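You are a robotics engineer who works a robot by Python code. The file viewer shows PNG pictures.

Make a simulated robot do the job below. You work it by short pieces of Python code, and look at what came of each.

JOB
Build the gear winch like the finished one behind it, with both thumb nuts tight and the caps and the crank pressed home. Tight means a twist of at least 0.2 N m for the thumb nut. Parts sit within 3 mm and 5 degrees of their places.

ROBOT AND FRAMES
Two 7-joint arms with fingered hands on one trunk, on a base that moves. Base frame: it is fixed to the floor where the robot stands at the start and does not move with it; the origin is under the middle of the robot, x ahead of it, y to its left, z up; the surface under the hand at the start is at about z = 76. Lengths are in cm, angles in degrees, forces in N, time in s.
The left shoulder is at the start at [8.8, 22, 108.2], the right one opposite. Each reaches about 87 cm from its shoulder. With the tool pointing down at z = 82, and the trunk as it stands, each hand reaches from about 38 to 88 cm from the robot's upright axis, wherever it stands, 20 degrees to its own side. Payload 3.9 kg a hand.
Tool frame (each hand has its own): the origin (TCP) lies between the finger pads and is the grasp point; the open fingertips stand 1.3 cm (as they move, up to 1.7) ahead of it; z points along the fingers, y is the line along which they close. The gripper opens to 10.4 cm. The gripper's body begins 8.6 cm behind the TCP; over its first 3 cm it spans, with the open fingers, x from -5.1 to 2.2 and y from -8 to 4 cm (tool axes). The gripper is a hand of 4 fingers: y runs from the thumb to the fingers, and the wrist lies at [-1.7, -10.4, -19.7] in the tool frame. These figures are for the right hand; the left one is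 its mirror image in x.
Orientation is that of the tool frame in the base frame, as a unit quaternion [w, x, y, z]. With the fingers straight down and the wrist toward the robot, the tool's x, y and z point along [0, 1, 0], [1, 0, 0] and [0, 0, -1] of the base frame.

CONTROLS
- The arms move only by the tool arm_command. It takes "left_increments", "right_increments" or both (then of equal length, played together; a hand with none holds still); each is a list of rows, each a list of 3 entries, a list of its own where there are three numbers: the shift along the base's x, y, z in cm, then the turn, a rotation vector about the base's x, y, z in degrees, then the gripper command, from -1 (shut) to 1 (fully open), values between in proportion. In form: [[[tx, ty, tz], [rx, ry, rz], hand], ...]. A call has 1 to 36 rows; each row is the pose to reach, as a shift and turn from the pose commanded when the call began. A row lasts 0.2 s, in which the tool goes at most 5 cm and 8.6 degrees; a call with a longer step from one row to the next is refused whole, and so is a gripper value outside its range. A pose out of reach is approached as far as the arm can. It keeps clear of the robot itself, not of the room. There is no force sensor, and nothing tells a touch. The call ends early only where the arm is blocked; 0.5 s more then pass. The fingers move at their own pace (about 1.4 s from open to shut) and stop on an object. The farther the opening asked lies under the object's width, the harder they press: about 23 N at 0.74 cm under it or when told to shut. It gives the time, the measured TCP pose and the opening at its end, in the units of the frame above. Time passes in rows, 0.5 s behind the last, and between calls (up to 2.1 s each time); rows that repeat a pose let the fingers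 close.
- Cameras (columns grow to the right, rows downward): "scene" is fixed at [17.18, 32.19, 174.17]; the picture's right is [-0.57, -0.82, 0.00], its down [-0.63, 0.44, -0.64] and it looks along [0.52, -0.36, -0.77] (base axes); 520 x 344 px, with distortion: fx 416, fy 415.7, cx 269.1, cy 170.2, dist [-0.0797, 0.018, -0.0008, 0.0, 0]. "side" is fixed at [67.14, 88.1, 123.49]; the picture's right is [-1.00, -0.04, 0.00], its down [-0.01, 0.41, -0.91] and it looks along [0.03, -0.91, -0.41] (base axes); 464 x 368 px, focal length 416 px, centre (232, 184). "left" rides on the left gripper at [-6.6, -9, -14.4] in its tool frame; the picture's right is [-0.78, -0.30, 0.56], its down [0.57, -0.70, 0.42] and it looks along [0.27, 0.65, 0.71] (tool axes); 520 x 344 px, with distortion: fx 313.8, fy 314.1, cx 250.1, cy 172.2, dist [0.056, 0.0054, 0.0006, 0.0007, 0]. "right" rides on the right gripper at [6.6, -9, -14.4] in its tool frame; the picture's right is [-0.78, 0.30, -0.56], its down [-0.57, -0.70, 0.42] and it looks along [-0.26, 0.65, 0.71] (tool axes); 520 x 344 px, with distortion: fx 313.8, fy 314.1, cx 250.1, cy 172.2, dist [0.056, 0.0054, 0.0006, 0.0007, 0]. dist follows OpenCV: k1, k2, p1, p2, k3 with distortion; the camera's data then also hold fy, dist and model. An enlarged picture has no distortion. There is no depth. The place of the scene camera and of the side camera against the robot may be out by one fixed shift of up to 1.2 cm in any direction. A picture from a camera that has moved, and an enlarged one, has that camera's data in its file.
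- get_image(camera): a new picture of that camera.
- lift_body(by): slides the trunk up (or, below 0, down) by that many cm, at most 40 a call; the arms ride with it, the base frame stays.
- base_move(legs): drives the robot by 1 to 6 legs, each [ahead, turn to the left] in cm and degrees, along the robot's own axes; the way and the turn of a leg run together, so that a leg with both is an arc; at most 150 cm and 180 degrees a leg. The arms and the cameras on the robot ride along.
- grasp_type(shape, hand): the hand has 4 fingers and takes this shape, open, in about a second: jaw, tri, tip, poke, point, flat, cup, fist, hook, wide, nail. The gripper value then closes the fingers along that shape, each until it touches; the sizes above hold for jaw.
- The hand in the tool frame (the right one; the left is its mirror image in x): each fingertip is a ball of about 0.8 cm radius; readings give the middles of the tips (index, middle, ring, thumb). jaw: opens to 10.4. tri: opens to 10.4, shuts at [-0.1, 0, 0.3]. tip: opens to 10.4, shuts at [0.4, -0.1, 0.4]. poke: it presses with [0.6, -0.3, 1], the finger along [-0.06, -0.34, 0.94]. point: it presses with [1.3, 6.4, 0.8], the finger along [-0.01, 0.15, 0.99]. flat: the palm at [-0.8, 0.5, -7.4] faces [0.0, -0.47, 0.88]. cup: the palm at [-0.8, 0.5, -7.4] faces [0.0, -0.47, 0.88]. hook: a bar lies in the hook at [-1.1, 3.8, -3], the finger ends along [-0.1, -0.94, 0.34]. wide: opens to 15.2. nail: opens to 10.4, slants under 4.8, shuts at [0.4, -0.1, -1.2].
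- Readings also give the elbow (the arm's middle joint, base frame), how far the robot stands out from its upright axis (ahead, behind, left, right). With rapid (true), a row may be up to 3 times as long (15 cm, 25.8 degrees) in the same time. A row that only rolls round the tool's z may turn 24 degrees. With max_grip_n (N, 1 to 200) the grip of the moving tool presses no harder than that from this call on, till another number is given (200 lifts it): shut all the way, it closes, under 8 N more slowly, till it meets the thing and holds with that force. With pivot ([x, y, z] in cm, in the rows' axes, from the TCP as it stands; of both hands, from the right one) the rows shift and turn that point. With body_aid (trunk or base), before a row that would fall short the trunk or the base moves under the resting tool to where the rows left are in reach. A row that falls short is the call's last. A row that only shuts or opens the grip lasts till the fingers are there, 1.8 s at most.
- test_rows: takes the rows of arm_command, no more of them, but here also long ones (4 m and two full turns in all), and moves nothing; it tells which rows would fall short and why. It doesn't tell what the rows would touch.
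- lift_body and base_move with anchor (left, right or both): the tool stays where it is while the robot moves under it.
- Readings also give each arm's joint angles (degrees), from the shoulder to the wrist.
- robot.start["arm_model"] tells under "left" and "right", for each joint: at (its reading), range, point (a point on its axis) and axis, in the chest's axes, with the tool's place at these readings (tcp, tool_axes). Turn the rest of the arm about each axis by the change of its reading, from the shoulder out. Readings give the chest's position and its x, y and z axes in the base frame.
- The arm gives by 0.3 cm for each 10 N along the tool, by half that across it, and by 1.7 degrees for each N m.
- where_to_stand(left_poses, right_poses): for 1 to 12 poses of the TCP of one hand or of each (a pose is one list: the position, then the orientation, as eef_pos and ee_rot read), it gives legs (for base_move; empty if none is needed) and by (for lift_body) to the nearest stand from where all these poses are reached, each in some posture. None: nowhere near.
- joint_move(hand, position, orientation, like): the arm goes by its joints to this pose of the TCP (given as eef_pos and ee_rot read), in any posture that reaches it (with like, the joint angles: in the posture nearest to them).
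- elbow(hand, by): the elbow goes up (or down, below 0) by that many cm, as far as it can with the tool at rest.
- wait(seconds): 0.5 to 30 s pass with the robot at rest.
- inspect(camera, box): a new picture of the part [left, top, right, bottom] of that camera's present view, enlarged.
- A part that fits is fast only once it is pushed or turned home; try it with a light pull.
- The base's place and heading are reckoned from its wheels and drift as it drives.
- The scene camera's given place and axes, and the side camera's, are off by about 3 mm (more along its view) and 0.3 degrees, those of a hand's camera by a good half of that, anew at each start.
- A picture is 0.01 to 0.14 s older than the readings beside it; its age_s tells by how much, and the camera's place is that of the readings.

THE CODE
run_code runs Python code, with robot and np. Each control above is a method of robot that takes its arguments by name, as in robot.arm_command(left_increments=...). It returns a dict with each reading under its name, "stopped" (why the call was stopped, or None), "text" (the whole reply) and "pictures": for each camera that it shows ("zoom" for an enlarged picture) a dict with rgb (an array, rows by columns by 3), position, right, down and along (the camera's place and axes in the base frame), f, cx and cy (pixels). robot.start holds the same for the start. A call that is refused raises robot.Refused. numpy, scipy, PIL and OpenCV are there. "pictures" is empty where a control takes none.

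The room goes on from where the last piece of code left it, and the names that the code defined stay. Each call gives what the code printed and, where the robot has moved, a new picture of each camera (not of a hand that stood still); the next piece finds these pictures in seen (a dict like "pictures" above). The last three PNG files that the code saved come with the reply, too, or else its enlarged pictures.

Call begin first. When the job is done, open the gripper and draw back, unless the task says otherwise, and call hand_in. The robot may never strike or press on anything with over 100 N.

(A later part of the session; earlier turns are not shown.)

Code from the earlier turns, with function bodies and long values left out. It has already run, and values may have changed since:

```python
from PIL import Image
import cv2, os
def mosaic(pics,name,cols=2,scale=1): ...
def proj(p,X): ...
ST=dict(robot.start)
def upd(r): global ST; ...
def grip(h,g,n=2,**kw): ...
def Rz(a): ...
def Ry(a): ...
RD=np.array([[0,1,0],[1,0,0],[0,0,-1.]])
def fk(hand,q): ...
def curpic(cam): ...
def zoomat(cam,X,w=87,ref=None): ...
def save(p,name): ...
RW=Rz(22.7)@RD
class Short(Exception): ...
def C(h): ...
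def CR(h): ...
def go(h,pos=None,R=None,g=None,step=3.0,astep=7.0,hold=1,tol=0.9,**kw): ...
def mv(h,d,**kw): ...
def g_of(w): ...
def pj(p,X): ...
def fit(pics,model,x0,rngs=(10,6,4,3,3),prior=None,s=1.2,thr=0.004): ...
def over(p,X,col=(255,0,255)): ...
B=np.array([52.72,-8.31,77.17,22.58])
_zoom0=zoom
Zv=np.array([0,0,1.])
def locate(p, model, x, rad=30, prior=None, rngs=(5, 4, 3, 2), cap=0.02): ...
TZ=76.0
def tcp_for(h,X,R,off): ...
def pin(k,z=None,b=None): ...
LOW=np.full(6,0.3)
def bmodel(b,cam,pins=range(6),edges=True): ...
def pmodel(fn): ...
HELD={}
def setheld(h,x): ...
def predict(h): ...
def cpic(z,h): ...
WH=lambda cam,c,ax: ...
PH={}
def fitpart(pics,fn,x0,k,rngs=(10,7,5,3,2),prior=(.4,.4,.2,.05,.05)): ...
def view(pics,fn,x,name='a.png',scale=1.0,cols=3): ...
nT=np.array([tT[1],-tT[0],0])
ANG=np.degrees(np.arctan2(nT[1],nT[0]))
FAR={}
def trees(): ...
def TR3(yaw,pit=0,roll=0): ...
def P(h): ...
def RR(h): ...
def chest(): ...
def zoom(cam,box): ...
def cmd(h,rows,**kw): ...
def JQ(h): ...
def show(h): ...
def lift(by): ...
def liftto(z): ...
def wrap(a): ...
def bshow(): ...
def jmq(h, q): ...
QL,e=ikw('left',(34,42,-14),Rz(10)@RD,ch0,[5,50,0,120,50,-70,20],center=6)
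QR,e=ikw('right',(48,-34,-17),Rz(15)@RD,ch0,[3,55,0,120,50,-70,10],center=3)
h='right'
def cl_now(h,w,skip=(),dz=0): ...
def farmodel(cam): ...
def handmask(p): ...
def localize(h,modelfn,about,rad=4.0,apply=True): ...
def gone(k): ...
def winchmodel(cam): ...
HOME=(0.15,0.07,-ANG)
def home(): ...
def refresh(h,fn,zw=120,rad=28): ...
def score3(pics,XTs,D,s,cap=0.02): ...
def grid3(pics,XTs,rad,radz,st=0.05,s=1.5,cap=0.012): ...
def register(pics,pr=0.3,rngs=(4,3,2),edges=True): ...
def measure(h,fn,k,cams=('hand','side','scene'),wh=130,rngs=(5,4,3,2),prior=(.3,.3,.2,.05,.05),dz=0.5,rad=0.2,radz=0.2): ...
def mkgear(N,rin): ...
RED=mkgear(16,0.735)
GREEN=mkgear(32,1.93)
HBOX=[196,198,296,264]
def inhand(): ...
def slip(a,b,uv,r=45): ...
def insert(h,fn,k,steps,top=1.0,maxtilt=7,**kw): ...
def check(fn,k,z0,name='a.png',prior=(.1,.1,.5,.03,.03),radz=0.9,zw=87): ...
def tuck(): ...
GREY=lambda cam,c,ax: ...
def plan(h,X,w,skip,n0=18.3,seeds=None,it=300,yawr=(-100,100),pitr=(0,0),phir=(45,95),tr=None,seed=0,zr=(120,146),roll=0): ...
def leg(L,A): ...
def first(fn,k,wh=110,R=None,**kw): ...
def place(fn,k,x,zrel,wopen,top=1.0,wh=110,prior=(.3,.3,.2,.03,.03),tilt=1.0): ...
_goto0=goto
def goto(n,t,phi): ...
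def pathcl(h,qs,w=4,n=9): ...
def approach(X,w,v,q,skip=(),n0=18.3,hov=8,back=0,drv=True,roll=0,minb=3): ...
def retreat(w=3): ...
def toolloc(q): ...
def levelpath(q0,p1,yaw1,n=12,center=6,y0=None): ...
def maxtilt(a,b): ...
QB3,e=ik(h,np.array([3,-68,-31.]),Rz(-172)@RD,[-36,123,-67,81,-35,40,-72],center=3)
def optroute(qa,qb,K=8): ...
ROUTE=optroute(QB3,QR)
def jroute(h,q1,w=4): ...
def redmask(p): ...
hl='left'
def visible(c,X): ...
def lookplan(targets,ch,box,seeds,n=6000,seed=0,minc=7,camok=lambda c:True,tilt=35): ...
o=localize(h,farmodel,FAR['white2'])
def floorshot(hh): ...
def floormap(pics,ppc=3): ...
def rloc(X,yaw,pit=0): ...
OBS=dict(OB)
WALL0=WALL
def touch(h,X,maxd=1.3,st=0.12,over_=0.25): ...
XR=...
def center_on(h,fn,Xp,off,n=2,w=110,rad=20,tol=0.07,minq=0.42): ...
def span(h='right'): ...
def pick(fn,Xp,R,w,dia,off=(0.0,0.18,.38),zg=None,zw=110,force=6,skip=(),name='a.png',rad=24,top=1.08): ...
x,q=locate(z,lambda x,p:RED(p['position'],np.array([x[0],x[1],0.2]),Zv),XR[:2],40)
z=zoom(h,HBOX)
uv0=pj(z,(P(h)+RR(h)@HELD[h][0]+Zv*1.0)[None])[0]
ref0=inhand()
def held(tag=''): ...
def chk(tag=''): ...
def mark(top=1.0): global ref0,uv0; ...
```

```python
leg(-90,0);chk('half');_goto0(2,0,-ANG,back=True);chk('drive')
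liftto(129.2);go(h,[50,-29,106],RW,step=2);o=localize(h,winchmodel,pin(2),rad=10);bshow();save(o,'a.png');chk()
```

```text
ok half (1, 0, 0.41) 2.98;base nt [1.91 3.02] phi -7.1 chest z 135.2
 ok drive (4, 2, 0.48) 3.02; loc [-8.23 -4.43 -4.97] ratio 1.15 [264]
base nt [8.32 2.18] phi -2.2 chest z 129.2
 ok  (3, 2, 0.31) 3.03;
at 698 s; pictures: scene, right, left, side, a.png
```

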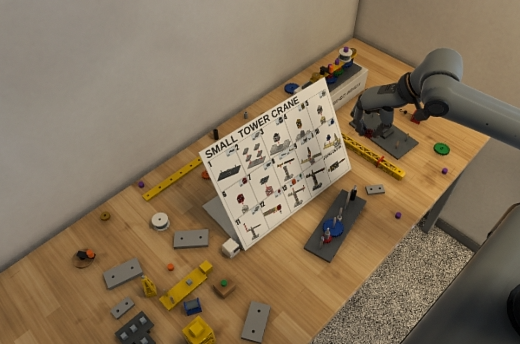

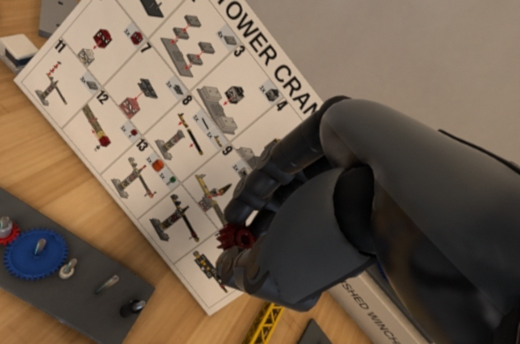

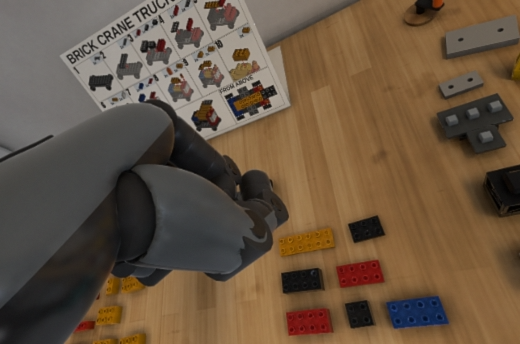

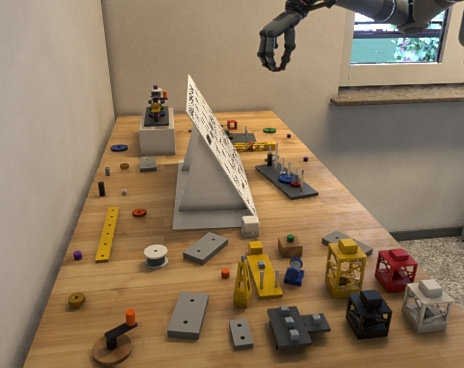

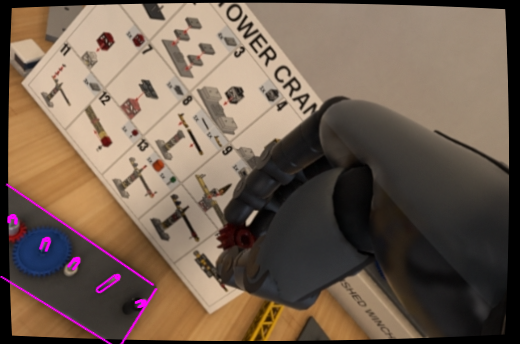

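```python
leg(0,-8.5);leg(-8,0);go(h,[50,-29,104],RW,step=2);o=localize(h,winchmodel,pin(2),rad=3);bshow()
go(h,[51,-26,93],RW,hold=2,step=2);o=localize(h,winchmodel,pin(2),rad=1.5);chk()
refresh(h,RED);x,pics=first(RED,2,prior=(.3,.3,.2,.05,.05))
```

```text
loc [ 0.   -0.09  0.4 ] ratio 1.28 [398]
base nt [1.31 3.79] phi -11.0 chest z 129.2
 loc [-0.02 -0.11 -0.06] ratio 1.32 [333]
 ok  (2, 3, 0.33) 3.04; in hand moved [-0.11 -0.33] [42]
 reg [ 0.22 -0.03  0.02] [43, 200]
part-pin [-0.29  0.17  0.72] tilt [3.5 0.7] inl [65, 64, 115] phase 12.7 (1.13)
at 707 s; pictures: scene, right, left, side, a.png
```

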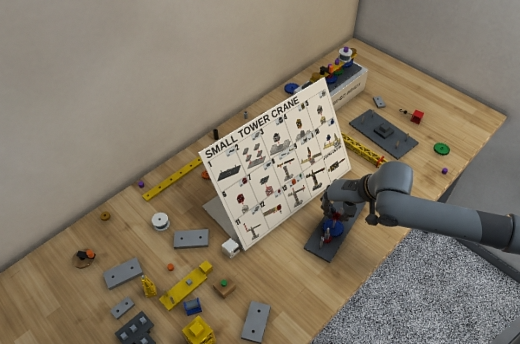

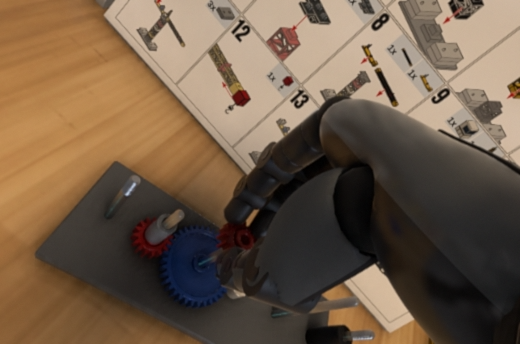

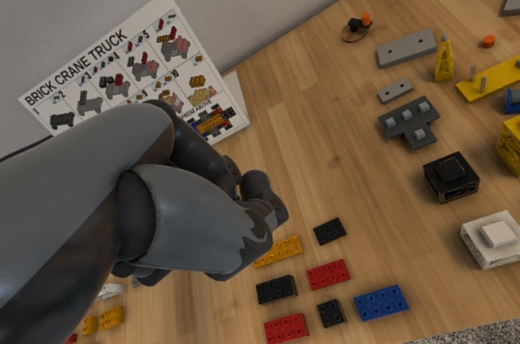

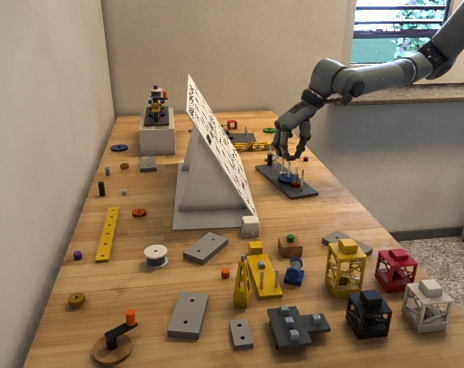

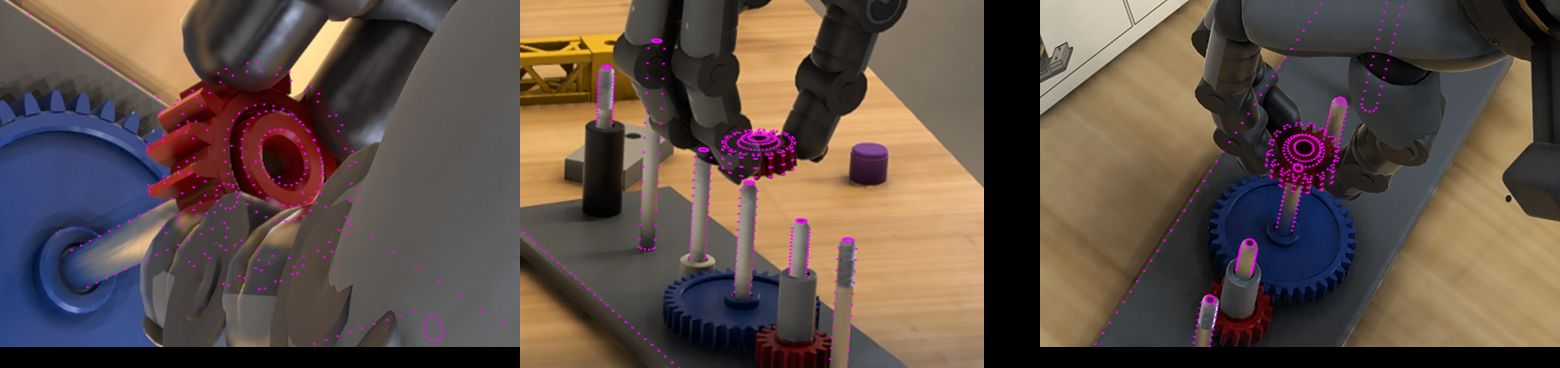

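```python
def multifit(pics,fn,x0,k,tilts=(-0.3,-0.15,0,0.15,0.3),top=1.0):
    res=[]
    for a in tilts:
        for b in tilts:
            xs=np.r_[x0[:3],a,b];xs[:2]+=(np.array(x0[3:5])-[a,b])*top
            XT=[pmodel(fn)(xs,p) for p in pics];o=np.arange(-.24,.25,.06);D=np.stack(np.meshgrid(o,o,o),-1).reshape(-1,3);s_=score3(pics,XT,D,1.5,0.012);xs[:3]+=D[s_.argmax()];res.append((s_.max(),xs))
    res.sort(key=lambda r:-r[0]);out=[]
    for s_,xs in res[:5]:
        x=fitpart(pics,fn,xs,k,(4,3,2),(.3,.3,.3,.1,.1));ex=(PH['last'],) if hasattr(fn,'N') else ()
        out.append((score3(pics,[fn(p['position'],x[:3],np.array([x[3],x[4],1.]),*ex) for p in pics],np.zeros((1,3)),1.2,0.012)[0],x,PH.get('last')))
    print([round(o[0],2) for o in out]);b=max(out,key=lambda o:o[0]);PH['last']=b[2];return b[1]
x=multifit(pics,RED,x,2);view(pics,RED,x,cols=2,scale=1.4)
```

```text
part-pin [-0.29  0.13  0.81] tilt [1.8 3.9] inl [61, 62, 100] phase 11.8 (1.14)
part-pin [-0.17  0.41  0.9 ] tilt [ -6.2 -12.9] inl [56, 70, 82] phase 15.0 (1.13)
part-pin [-0.5   0.43  0.91] tilt [  8.3 -13.4] inl [59, 54, 67] phase 3.6 (1.11)
part-pin [-0.37  0.02  0.61] tilt [10.9  3.9] inl [60, 63, 104] phase 18.3 (1.10)
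part-pin [-0.36  0.16  0.65] tilt [ 9.2 -0.1] inl [52, 77, 115] phase 13.8 (1.28)
[np.float64(4.21), np.float64(4.08), np.float64(3.9), np.float64(3.99), np.float64(4.35)]
at 707 s; pictures: a.png
```

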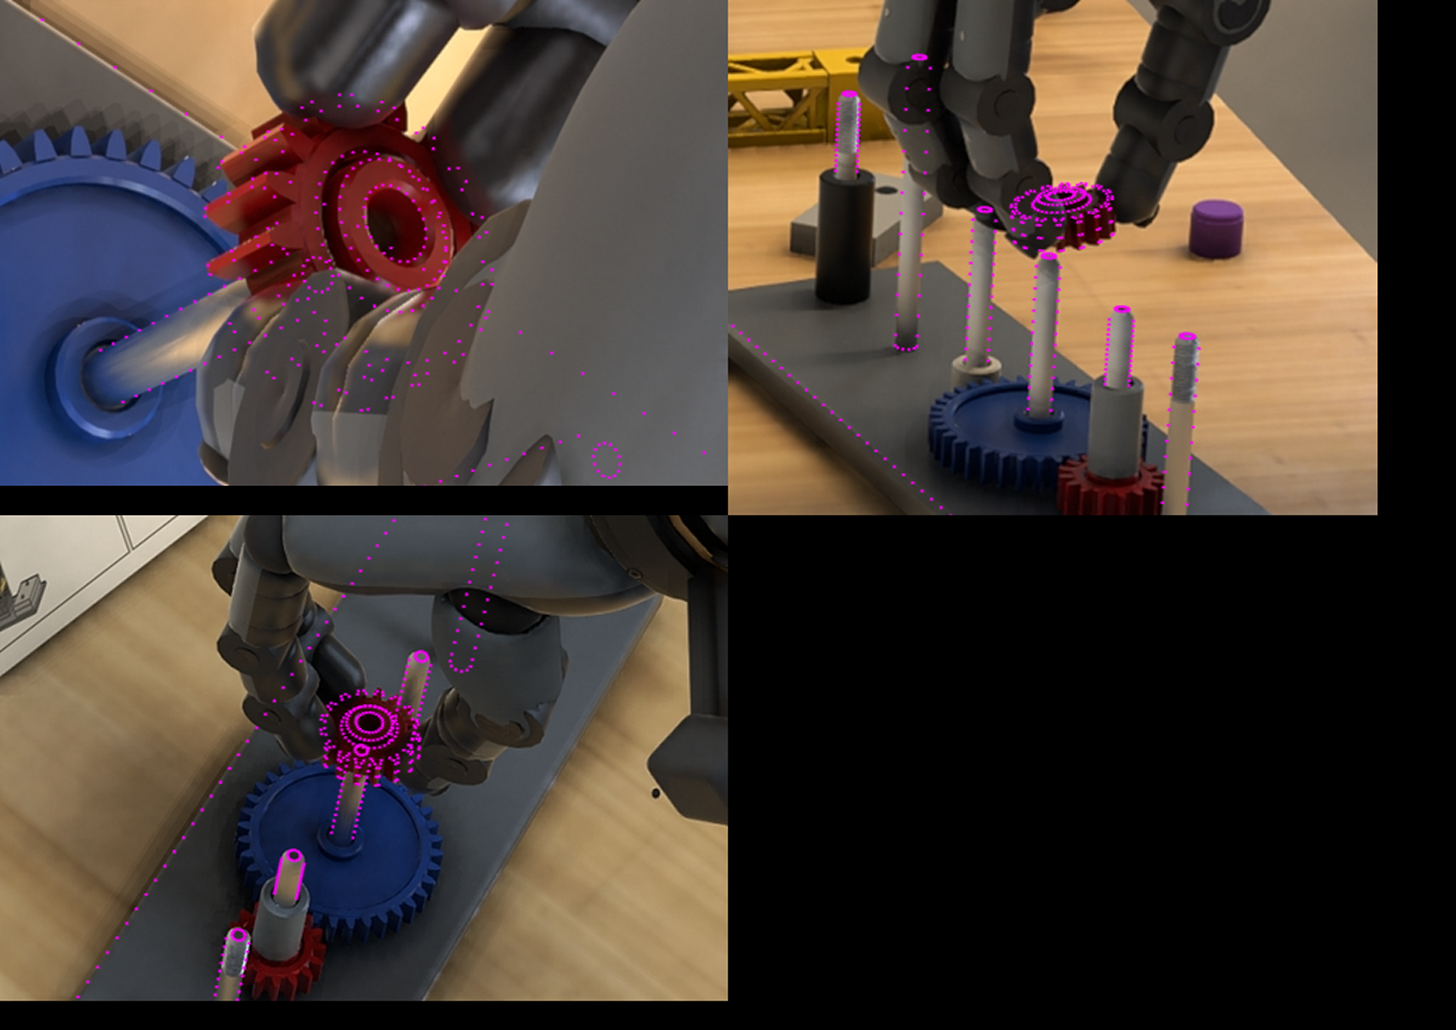

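```python
mv(h,[0,0,6],step=2);XS=np.array([51.0,0.5,TZ]);go(h,XS+[0,0,14],RW,step=2);go(h,XS+[0,0,3],step=1.5);go(h,XS+[0,0,1.5],step=0.5);print(P(h))
grip(h,g_of(3.6),3);mv(h,[0,0,5],step=1,hold=2)
z=zoomat(h,XS,120);x,q=locate(z,lambda x,p:RED(p['position'],np.array([x[0],x[1],TZ]),Zv),XS[:2],50);print(x,q);assert q[0]>38
RP=Rz(22.7)@Ry(-1.5)@RD
pick(RED,np.r_[x,TZ],RP,3.6,2.4,zw=120,force=5,name='b.png');mark()
x,pics=first(RED,2,prior=(.3,.3,.2,.05,.05),R=RP)
```

```text
[50.94  0.48 77.82]
[50.74  0.3 ] [39]
 seen [ 0.04 -0.17] [50]
 clear (50.1, 4.0, 'winch', 5.5)
 part [50.98  0.13] [44] off [-0.09  0.19]
 part [50.99  0.2 ] [50] off [0.06 0.03]
 touch cmd [77.75 77.64 77.53 77.42 77.31 77.2  77.09] 
  img [77.75 77.68 77.7  77.48 77.4  77.42 77.42] 
  read [77.75 77.56 77.76 77.49 77.42 77.31 77.3 ]
 span 3.21 3.2 [[0.79, 1.72, 0.32], [-1.07, 1.35, 0.46], [-2.99, -0.55, -6.31], [-0.03, -1.66, 0.32]]
 reg [ 0.13 -0.12 -0.03] [53, 173]
part-pin [-0.26  0.23  0.81] tilt [-2.7  0.6] inl [62, 97, 96] phase 7.8 (1.31)
at 734 s; pictures: scene, right, side, b.png, a.png
```

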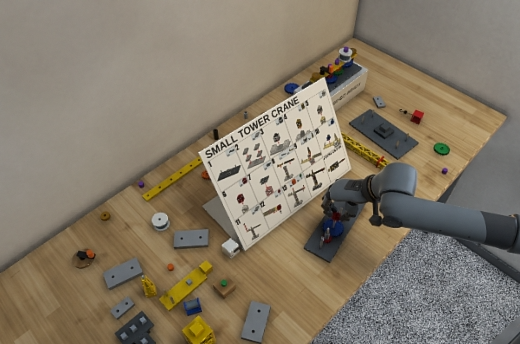

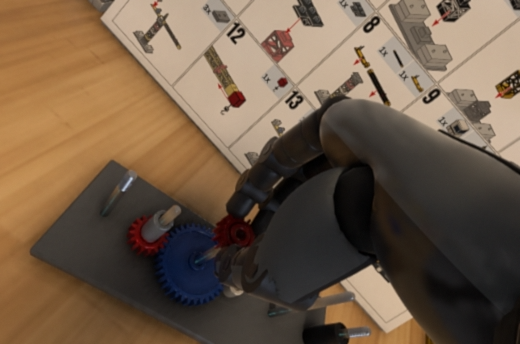

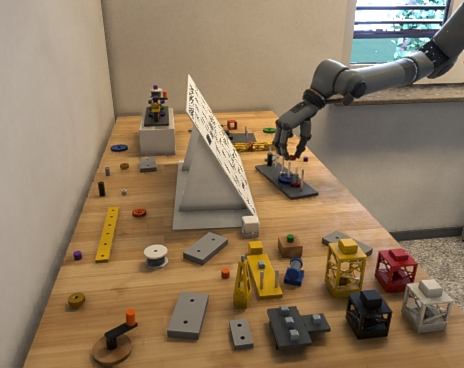

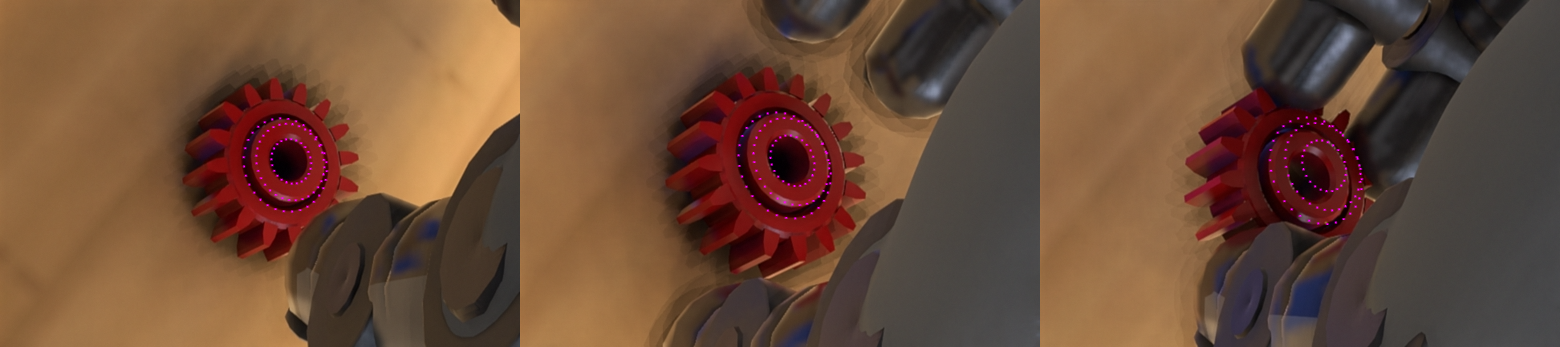

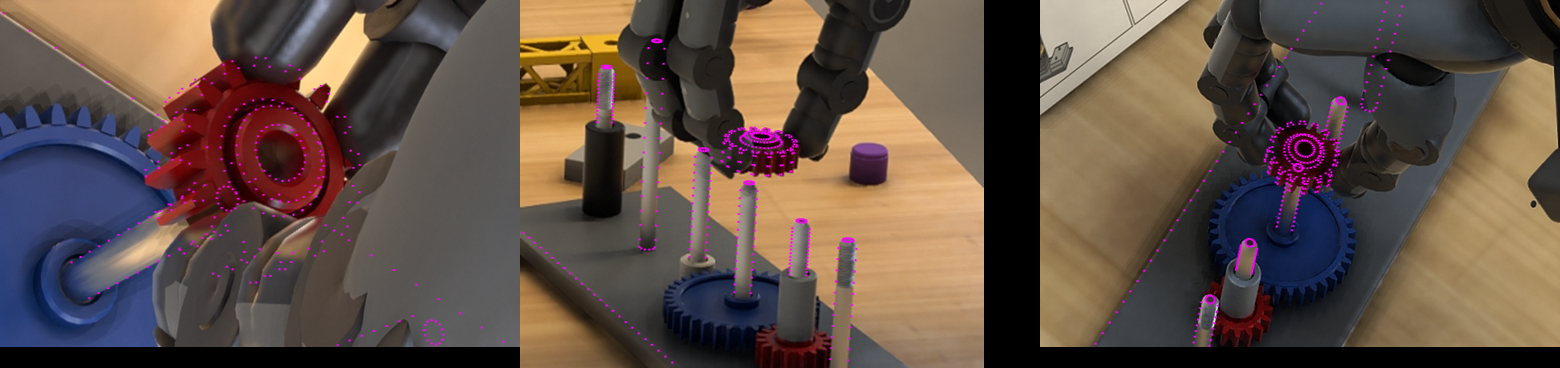

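```python
place(RED,2,x,1.6,3.6,wh=100,prior=(.3,.3,.2,.02,.02),tilt=0);LOW[2]=2.4
x=check(RED,2,1.15);PH['A2_1']=PH['last']
def refitB():
    global B
    ps=[zoom('scene',[298,180,385,268]),zoom('side',[248,140,325,201])]
    x,q=fit(ps,lambda x,p:bmodel(x,p['position'],edges=False),B,rngs=(4,3,2),prior=[.3,.3,.02,.5]);print('base',x,x-B,q);return x
go(h,[48,-36,98],RW);xB=refitB()
```

```text
part-pin [-0.01 -0.06  0.39] tilt [-5.6  1. ] inl [54, 89, 95] phase 9.3 (1.34)
part-pin [-0.01  0.07  0.26] tilt [-0.9 -0.9] inl [67, 80, 102] phase 9.5 (1.34)
part-pin [ 0.09 -0.13  0.18] tilt [-1.   0.7] inl [75, 76, 94] phase 8.4 (1.29)
part-pin [-0.05  0.01  0.43] tilt [-0.9  1.6] inl [76, 77, 88] phase 8.5 (1.27)
 slip px (0, -1, 0.84) dz 0.17 part-pin [ 0.07  0.03 -0.28] tilt [-0.4  1.4] inl [71, 79, 106] phase 9.3 (1.31)
 slip px (0, -1, 0.68) dz 0.15 part-pin [ 0.01  0.03 -0.66] tilt [2.4 1.4] inl [65, 80, 104] phase 9.4 (1.28)
 slip px (0, -1, 0.6) dz 0.19 part-pin [ 0.03  0.05 -1.11] tilt [-1.3 -0.7] inl [66, 88, 102] phase 11.0 (1.29)
 slip px (2, 3, 0.39) dz -0.03 part-pin [-0.04  0.02 -2.53] tilt [-0.1  2.5] inl [63, 67, 61] phase 3.0 (1.15)
 slip px (0, 2, 0.44) dz 0.12 part-pin [-0.12  0.03 -3.87] tilt [3.9 1.3] inl [78, 64, 73] phase 12.1 (1.20)
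part-pin [ 0.02  0.02 -4.2 ] tilt [-0.5  1.1] inl [99, 103, 86] phase 14.2 (1.62)
height above plate 1.3 wanted 1.15
base [52.71 -8.3  77.17 22.68] [-0.01  0.01 -0.    0.1 ] [188, 191]
at 748 s; pictures: scene, right, side, a.png
```

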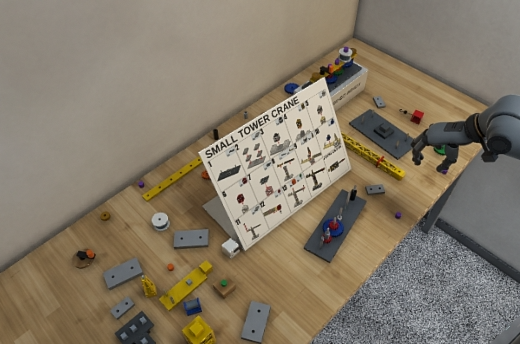

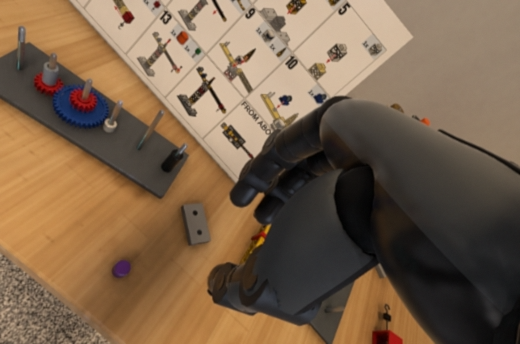

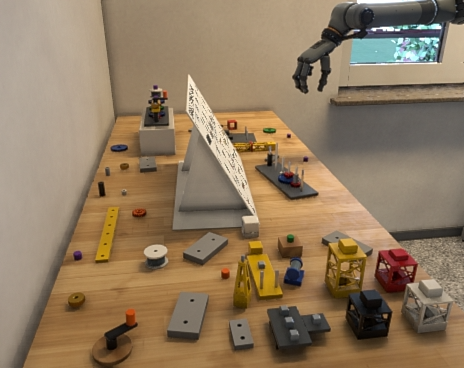

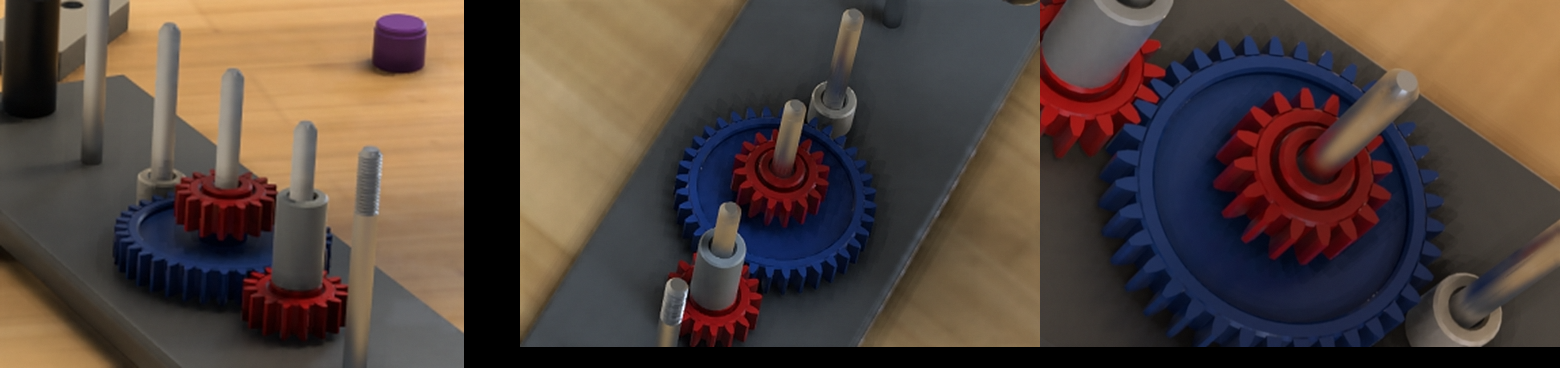

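```python
B[3]=22.62
liftto(121);XG=np.array([58.33,-62.45,TZ]);R=Rz(-20)@Ry(-1)@RD
go(h,XG+[0,0,13],R,g=g_of(6.2));show(h)
z=zoomat(h,XG,130);x,q=locate(z,lambda x,p:GREEN(p['position'],np.array([x[0],x[1],TZ]),Zv),XG[:2],50);print(x,q)
pick(GREEN,np.r_[x,TZ],R,6.2,4.8,off=(-0.05,0.12,.38),zw=180,force=6,name='b.png',rad=14);mark()
mv(h,[0,0,10],step=2);go(h,[52,-36,91],Rz(15)@RD,step=2);liftto(129.2);chk()
x,pics=first(GREEN,3,wh=180,prior=(.3,.3,.2,.05,.05),R=Rz(22.7)@Ry(-1)@RD)
```

```text
right [ 58.32 -62.09  88.96] nt [ 45.73 -71.87] open 6.2 J [17, 65, -9, 66, 60, -50, 9]
[ 58.43 -63.24] [75]
 seen [ 0.06 -0.05] [73]
 clear (54.9, 99.0, '', 99.0)
 part [ 58.55 -63.6 ] [65] off [-0.27  0.16]
 part [ 58.52 -63.58] [58] off [ 0.01 -0.04]
 touch cmd [77.75 77.64 77.53 77.42 77.31 77.2  77.09 76.98 76.87] 
  img [77.75 77.68 77.38 77.33 77.29 77.25 77.22 77.18 77.22] 
  read [77.78 77.67 77.56 77.46 77.44 77.41 77.39 77.38 77.36]
 span 5.77 5.7 [[0.89, 2.62, 0.31], [-1.17, 2.56, 0.35], [-3.04, -0.52, -6.19], [0.01, -3.11, 0.23]]
 ok  (2, -2, 0.73) 5.71; reg [ 0.17  0.   -0.06] [63, 166]
part-pin [-0.28  0.06  0.8 ] tilt [0.2 0.4] inl [105, 182, 197] phase 7.4 (1.36)
at 777 s; pictures: scene, right, side, b.png, a.png
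```

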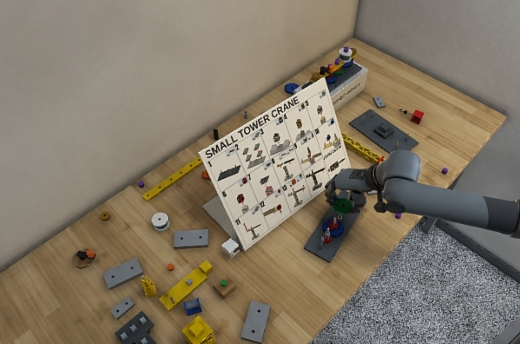

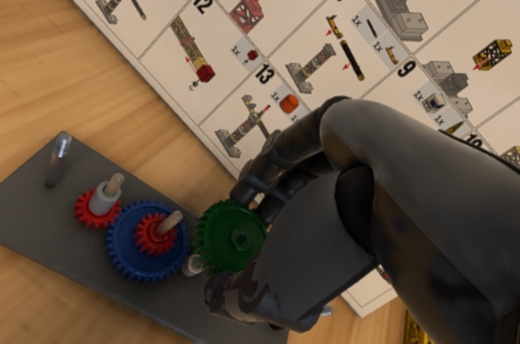

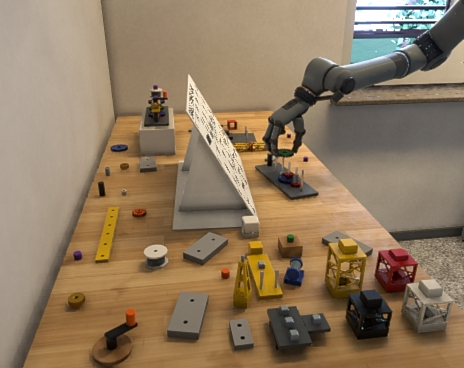

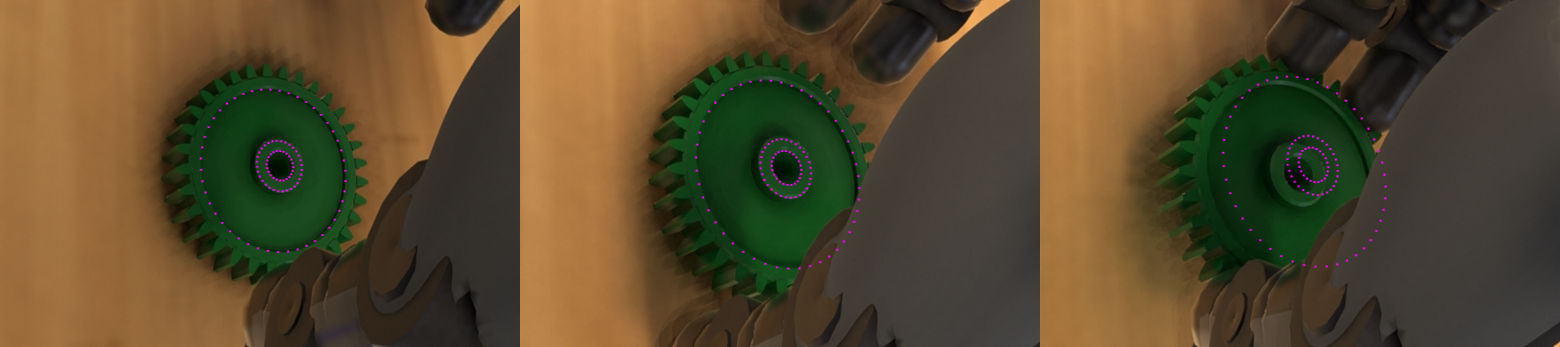

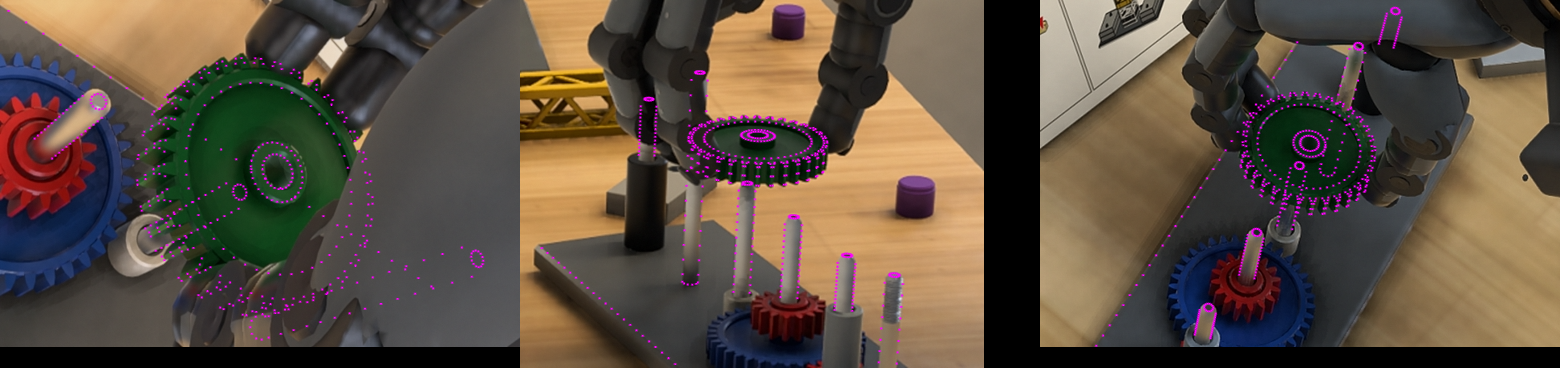

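```python
def meshphase(p1,N1,N2,th):
    f1=(p1-th)*N1/360;return (th+180+(0.5-f1)*360/N2)%(360/N2)
def turn_to(p2,N):
    d=(p2-PH['last']+180/N)%(360/N)-180/N;X=predict(h)[:3];Rn=Rz(d)@CR(h);print('turn',round(d,1));go(h,X-Rn@HELD[h][0],Rn,hold=1)
turn_to(meshphase(PH['A2_1'],16,32,B[3]-90),32)
place(GREEN,3,predict(h),3.2,6.0,wh=180);LOW[3]=2.4
x=check(GREEN,3,1.2,zw=120);PH['A3_1']=PH['last']
```

```text
turn 2.6
part-pin [0.02 0.06 0.38] tilt [0.4 0.5] inl [101, 175, 199] phase 9.5 (1.54)
part-pin [-0.02  0.05  0.29] tilt [-0.6 -0.1] inl [102, 178, 214] phase 9.6 (1.38)
part-pin [-0.04 -0.13  0.34] tilt [-0.   0.8] inl [86, 154, 192] phase 0.3 (1.21)
part-pin [-0.02  0.05  0.32] tilt [-0.4 -0.1] inl [103, 170, 210] phase 10.5 (1.41)
 slip px (-3, -3, 0.89) dz 0.08 part-pin [-0.03  0.03 -0.28] tilt [1.2 1. ] inl [132, 156, 193] phase 8.5 (1.41)
 slip px (-3, 0, 0.39) dz 0.11 part-pin [-0.05  0.02 -0.74] tilt [-0.9  1.7] inl [105, 127, 177] phase 8.9 (1.30)
 slip px (-3, -1, 0.21) dz -0.05 part-pin [ 0.02  0.03 -1.37] tilt [0.1 0.2] inl [144, 155, 210] phase 9.4 (1.44)
 slip px (52, -28, 0.5) dz -0.02 part-pin [-0.03  0.04 -2.32] tilt [0.2 0. ] inl [139, 133, 201] phase 9.5 (1.37)
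part-pin [-0.04 -0.01 -4.28] tilt [1.4 1.2] inl [141, 170, 106] phase 5.3 (1.22)
height above plate 1.22 wanted 1.2
at 789 s; pictures: scene, right, side, a.png
```

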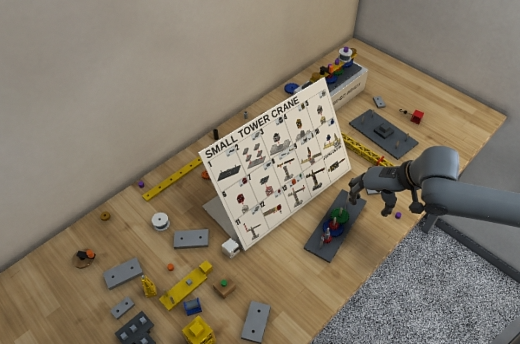

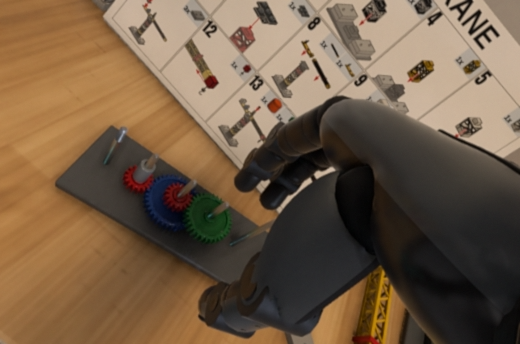

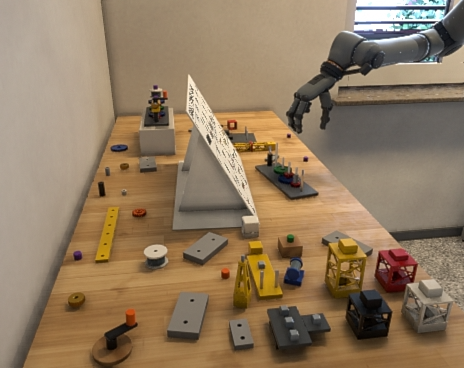

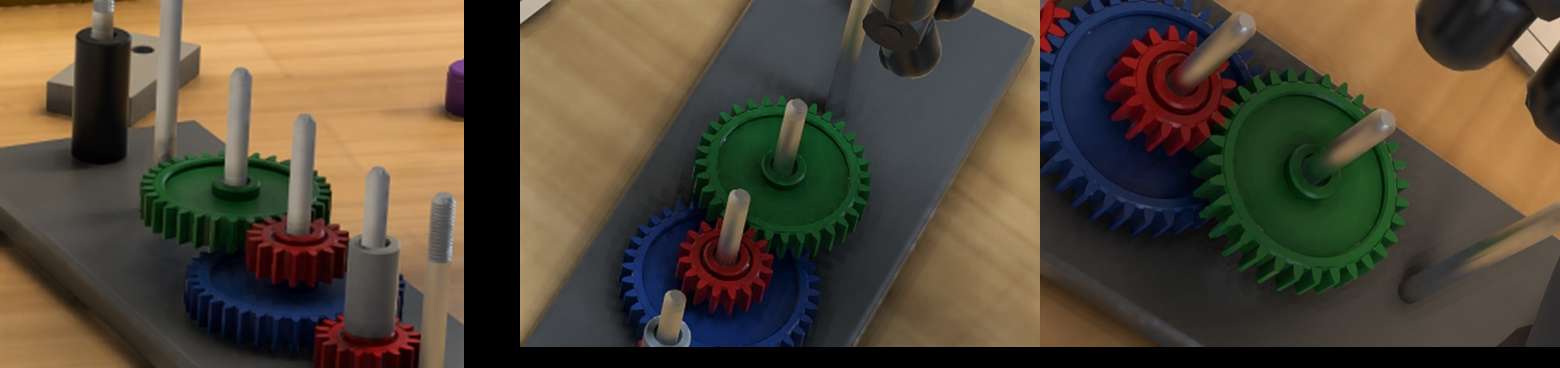

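```python
def jroute(h,q1,w=4,carry=False):
    q0=JQ(h);q1=np.array(q1,float);B0,B1=q0[5]>0,q1[5]>0
    qs=[q1] if B0==B1 else ([QB3,ROUTE[3],ROUTE[6],q1] if B0 else [ROUTE[6],ROUTE[3],QB3,q1])
    cl=pathcl(h,[q0]+qs,w)
    if cl[0]<5: raise Short(f'route {cl}')
    for i,q in enumerate(qs):
        jmq(h,q)
        if carry: chk(f'j{i}')
        if np.abs(JQ(h)-q).max()>20: show(h);raise Short('other posture')
def retreat(w=3):
    z=chest()[0][2];cs=[cl_now(h,w,(),d) for d in np.linspace(1,148-z,8)];print('ascent',min(c[0] for c in cs),min(c[1] for c in cs),min(c[3] for c in cs))
    liftto(148);chk('lift');X=C(h);X[2]=max(X[2],114);X-=nT*max(0,X@nT-92);go(h,X,step=2);jroute(h,QR,carry=True);liftto(135)
def home():
    goto(*HOME);chk('home');liftto(129.2);go(h,[50,-29,104],RW);o=localize(h,winchmodel,pin(2),rad=5);bshow()
    go(h,[51,-26,93],RW,hold=2);o=localize(h,winchmodel,pin(2),rad=1.5);chk();return o
SEEDB=[[-15,95,-55,50,-70,50,-65]]
res=plan(h,FAR['white2']+[0,0,1.4],2.4,('white2',),seeds=SEEDB,phir=(75,92),it=400,yawr=(-90,-40));print(*res[0]);assert res[0][0]>5
v,q=res[0][1],res[0][2];tuck();o=approach(FAR['white2']+[0,0,1.4],2.4,v,q,skip=('white2',))
pick(WH,FAR['white2'],TR3(v[3],1.5),2.4,1.0,off=(-0.1,0.2,.38),zw=100,force=5,skip=('white2',),top=1.12)
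```

```text
6.2 [-20.2  86.8 122.3 -80.7   0. ] [-25.  96. -59.  54. -62.  50. -62.] (3.1, 2.8, 'black2', 6.1)
base nt [18.08 -0.02] phi 88.7 chest z 134.7
base nt [ 18.04 -19.8 ] phi 86.6 chest z 134.7
top [-39. 123. -66.  80. -33.  39. -74.] 0.0
right [ 95.05  -7.87 114.26] nt [ 91.92 -25.44] open 2.35 J [-36, 123, -68, 80, -35, 39, -73]
 loc [-0.  0. -0.] ratio 1.22 [102]
base nt [ 18.04 -19.8 ] phi 86.5 chest z 148.1
right [ 98.18  -7.09 111.21] nt [ 95.14 -25.26] open 2.35 J [-36, 112, -61, 66, -43, 46, -71]
descent 3.1 5.8 8.7
 loc [ 0.07  0.43 -0.44] ratio 1.48 [90]
right [98.16 -7.19 85.45] nt [ 95.1  -25.35] open 2.35 J [-43, 112, -53, 65, -44, 47, -70]
 seen [ 0.08 -0.53] [73]
 clear (3.2, 3.0, 'black2', 5.6)
 part [98.01 -7.65] [66] off [-0.23 -0.12]
 part [97.96 -7.69] [73] off [-0.07  0.02]
 part [97.96 -7.61] [77] off [ 0.01 -0.08]
 touch cmd [77.74 77.63 77.52 77.41 77.3  77.19 77.08 76.97 76.86 76.75] 
  img [77.74 77.65 77.53 77.51 77.41 77.34 77.29 77.25 77.23 77.2 ] 
  read [77.8  77.62 77.4  77.41 77.47 77.45 77.43 77.44 77.41 77.43]
 span 2.17 2.13 [[0.79, 0.98, 0.46], [-1.09, 0.97, 0.46], [-2.95, -0.6, -6.1], [-0.01, -1.16, 0.32]]
at 836 s; pictures: scene, right, left, side, a.png
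```

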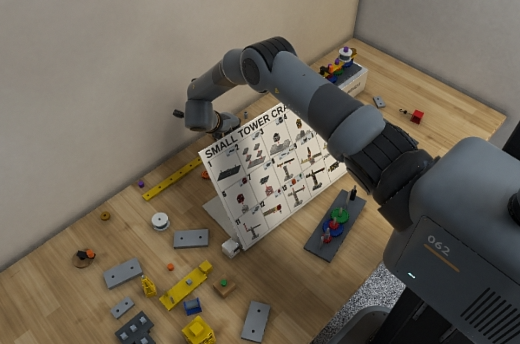

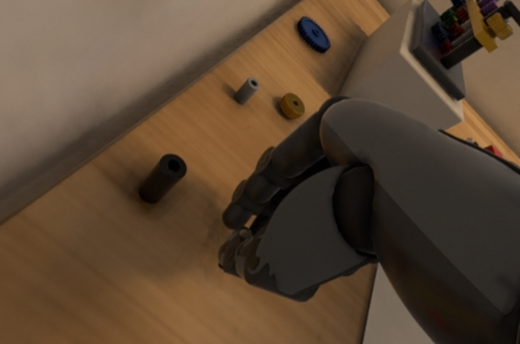

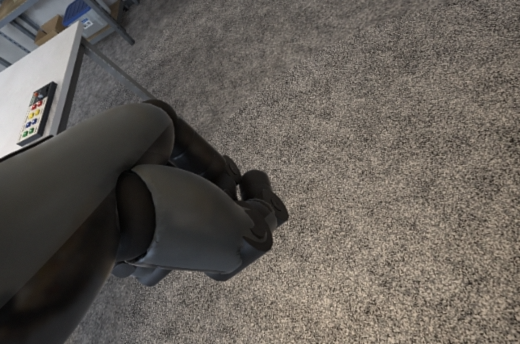

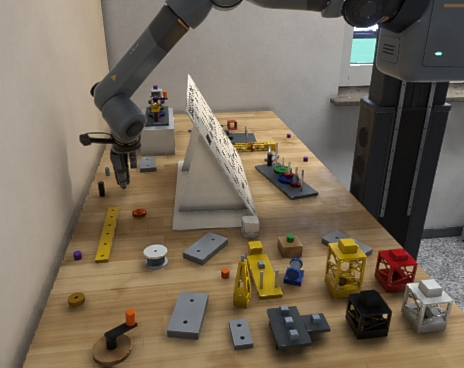

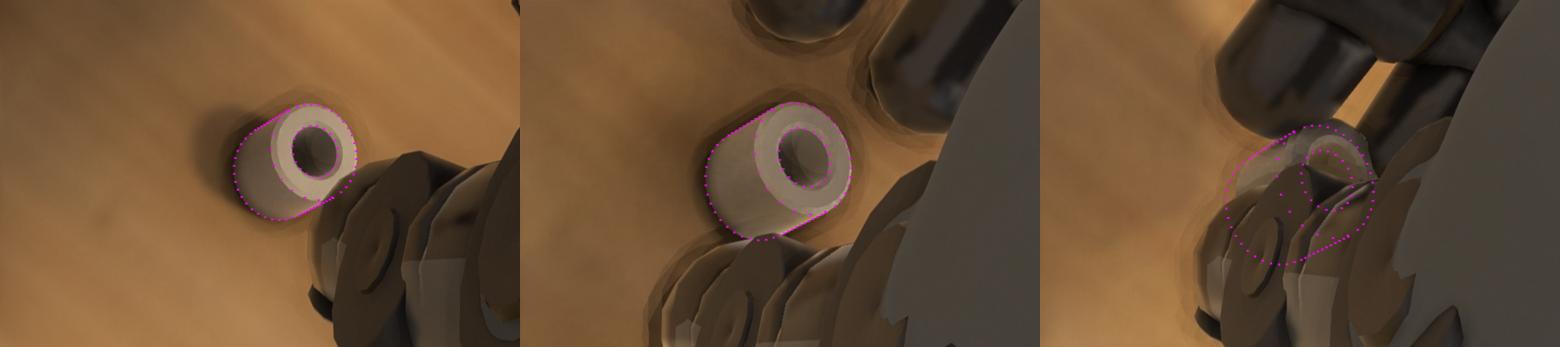

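```python
def touch(h,X,maxd=1.3,st=0.12,over_=0.25):
    u,v_=proj(curpic(h),X);box=[int(u-45),int(v_-30),int(u+45),int(v_+30)]
    z=zoom(h,box);uv=pj(z,np.array(X)[None])[0];ex=pj(z,(np.array(X)+Zv*st)[None])[0]-uv;get=lambda:cv2.GaussianBlur(_zoom0(h,box)['rgb'].astype(np.float32),(0,0),1.0)
    ref=get();pos=[0.0];zs=[C(h)[2]];rd=[P(h)[2]]
    for i in range(int(maxd/st)):
        mv(h,[0,0,-st],hold=1);s=slip(ref,get(),uv,r=40);pos.append((s[0]*ex[0]+s[1]*ex[1])/(ex@ex)*st);zs.append(C(h)[2]);rd.append(P(h)[2])
        lag=np.array(rd)-zs;li=(zs[0]-np.array(pos))-zs
        if i>=3 and lag[-2:].mean()-lag[:3].mean()>0.2 and li[-1]>0.17: break
    print(' touch lag',np.round(lag,2),'img',np.round(li,2),'read',round(np.mean(rd[-3:]),2));return max(zs[0]-max(pos),np.mean(rd[-3:])-lag[:3].mean()-0.08)
mark();gone('white2');retreat();o=home();x,pics=first(WH,2,wh=100,R=RP)
```

```text
ascent 3.5 3.4 7.6
 ok lift (1, 0, 0.84) 2.06; ok j0 (0, -4, 0.68) 2.13; ok j1 (0, -3, 0.48) 2.13;Traceback (most recent call last):
  File "code96", line 13, in retreat
    liftto(148);chk('lift');X=C(h);X[2]=max(X[2],114);X-=nT*max(0,X@nT-92);go(h,X,step=2);jroute(h,QR,carry=True);liftto(135)
                                                                                          ~~~~~~^^^^^^^^^^^^^^^^^
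  File "code96", line 8, in jroute
    jmq(h,q)
    ~~~^^^^^
  File "code44", line 65, in jmq
    u,_,vt=np.linalg.svd(Rc@R);return jm(h,c+Rc@p,u@vt,q)
                                      ~~^^^^^^^^^^^^^^^^^
  File "code44", line 29, in jm
    r=upd(robot.joint_move(hand=h,position=(Ri@(np.array(pos,float)-ODO[1])).tolist(),orientation=R2q(Ri@R),**kw));CMD[h]=(np.array(pos,float),R.copy())
          ~~~~~~~~~~~~~~~~^^^^^^^^^^^^^^^^^^^^^^^^^^^^^^^^^^^^^^^^^^^^^^^^^^^^^^^^^^^^^^^^^^^^^^^^^^^^^^^^^^^^^^^
Refused: it found no way there; nothing moved
at 846 s; pictures: scene, right, left, side, 1232_zoom.png, 1235_zoom.png, 1237_zoom.png
```

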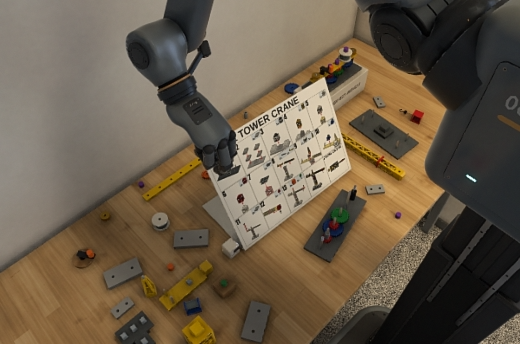

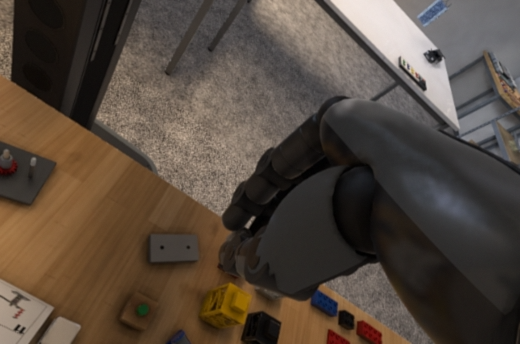

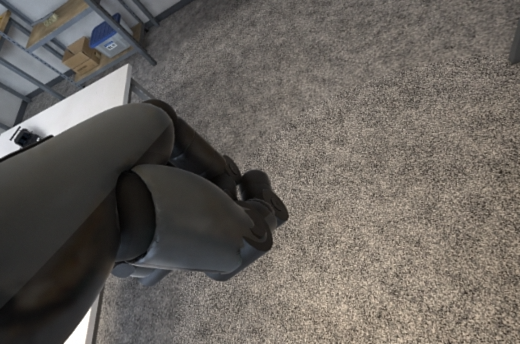

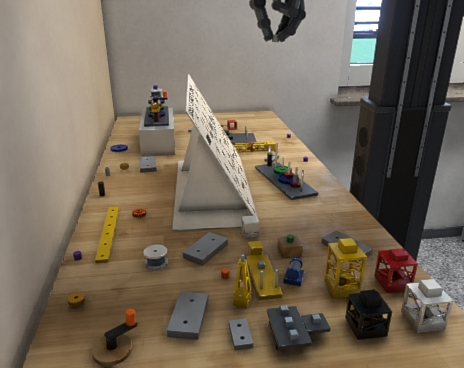

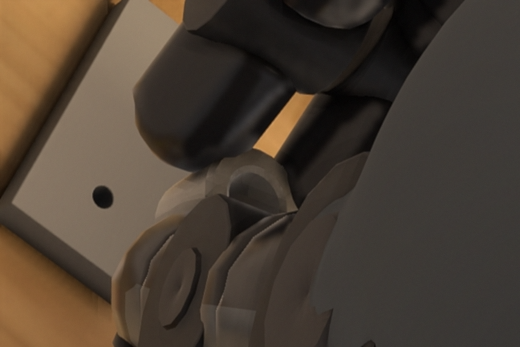

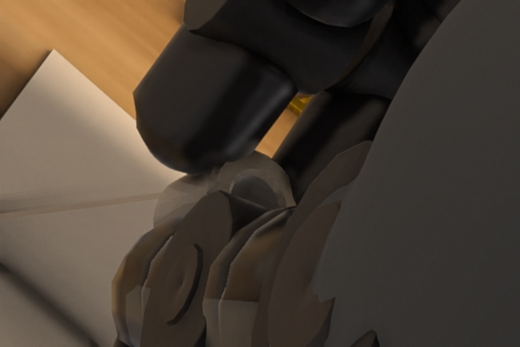

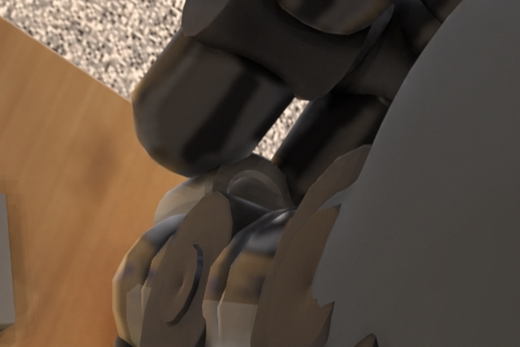

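```python
def tiny(): Image.fromarray(np.zeros((8,8,3),np.uint8)).save('t.png')
tiny();show(h)
def jsteps(qs,carry=True):
    for i,q in enumerate(qs):
        try: jmq(h,q)
        except robot.Refused as e:
            print(' refused',i,end=';');c,Rc=chest();p,R,_,_=fk(h,q);u,_,vt=np.linalg.svd(Rc@R);go(h,c+Rc@p,u@vt,step=2,astep=5);print(JQ(h).round(0),np.round(q))
        if carry: chk(f'j{i}')
        if np.abs(JQ(h)-q).max()>30: show(h);raise Short('other posture')
jsteps([ROUTE[4],ROUTE[5],ROUTE[6],ROUTE[7],QR]);liftto(135);o=home();x,pics=first(WH,2,wh=100,R=RP)
```

```text
right [ 61.89  12.1  116.92] nt [63.06  0.35] open 0.26 J [-16, 138, -58, 117, 6, 55, 14]
 ok j0 (0, -4, 0.6) 2.12; ok j1 (1, 1, 0.56) 2.11; ok j2 (1, 1, 0.48) 2.11; ok j3 (2, 0, 0.46) 2.11; ok j4 (2, 0, 0.46) 2.03;base nt [17.88 -0.51] phi 1.8 chest z 135.0
base nt [ 0.66 -0.3 ] phi -10.4 chest z 134.9
 ok home (3, -10, 0.61) 2.01; loc [ 0.14 -1.02  0.19] ratio 1.37 [428]
base nt [0.79 0.9 ] phi -10.6 chest z 129.2
 loc [-0.16 -0.07 -0.37] ratio 1.35 [345]
 ok  (6, -11, 0.63) 1.84; reg [0.18 0.02 0.06] [45, 189]
part-pin [0.03 0.01 0.58] tilt [-3.9 -1.2] inl [28, 25, 38]
at 874 s; pictures: scene, right, left, side, t.png, a.png
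```

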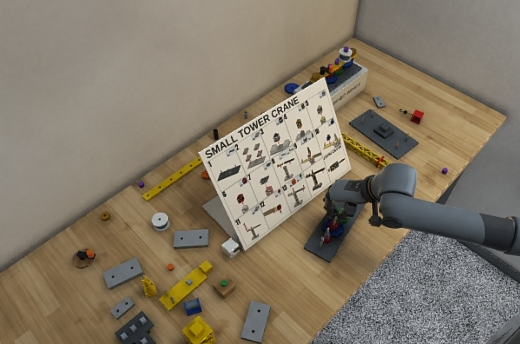

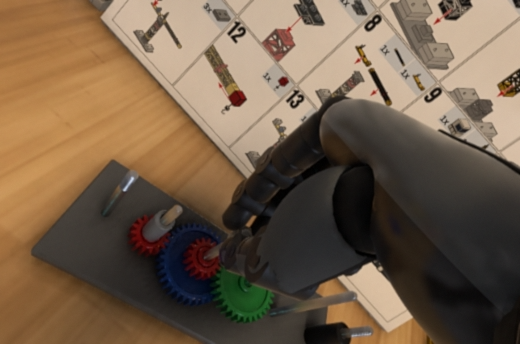

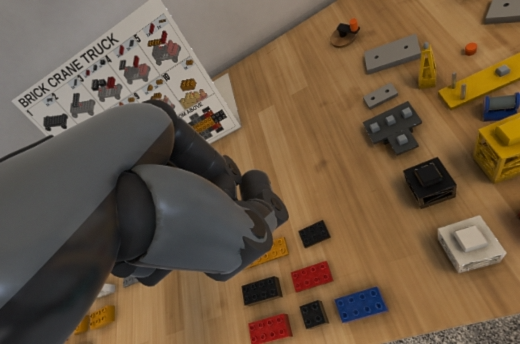

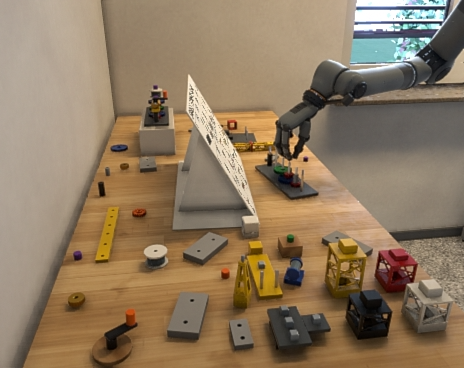

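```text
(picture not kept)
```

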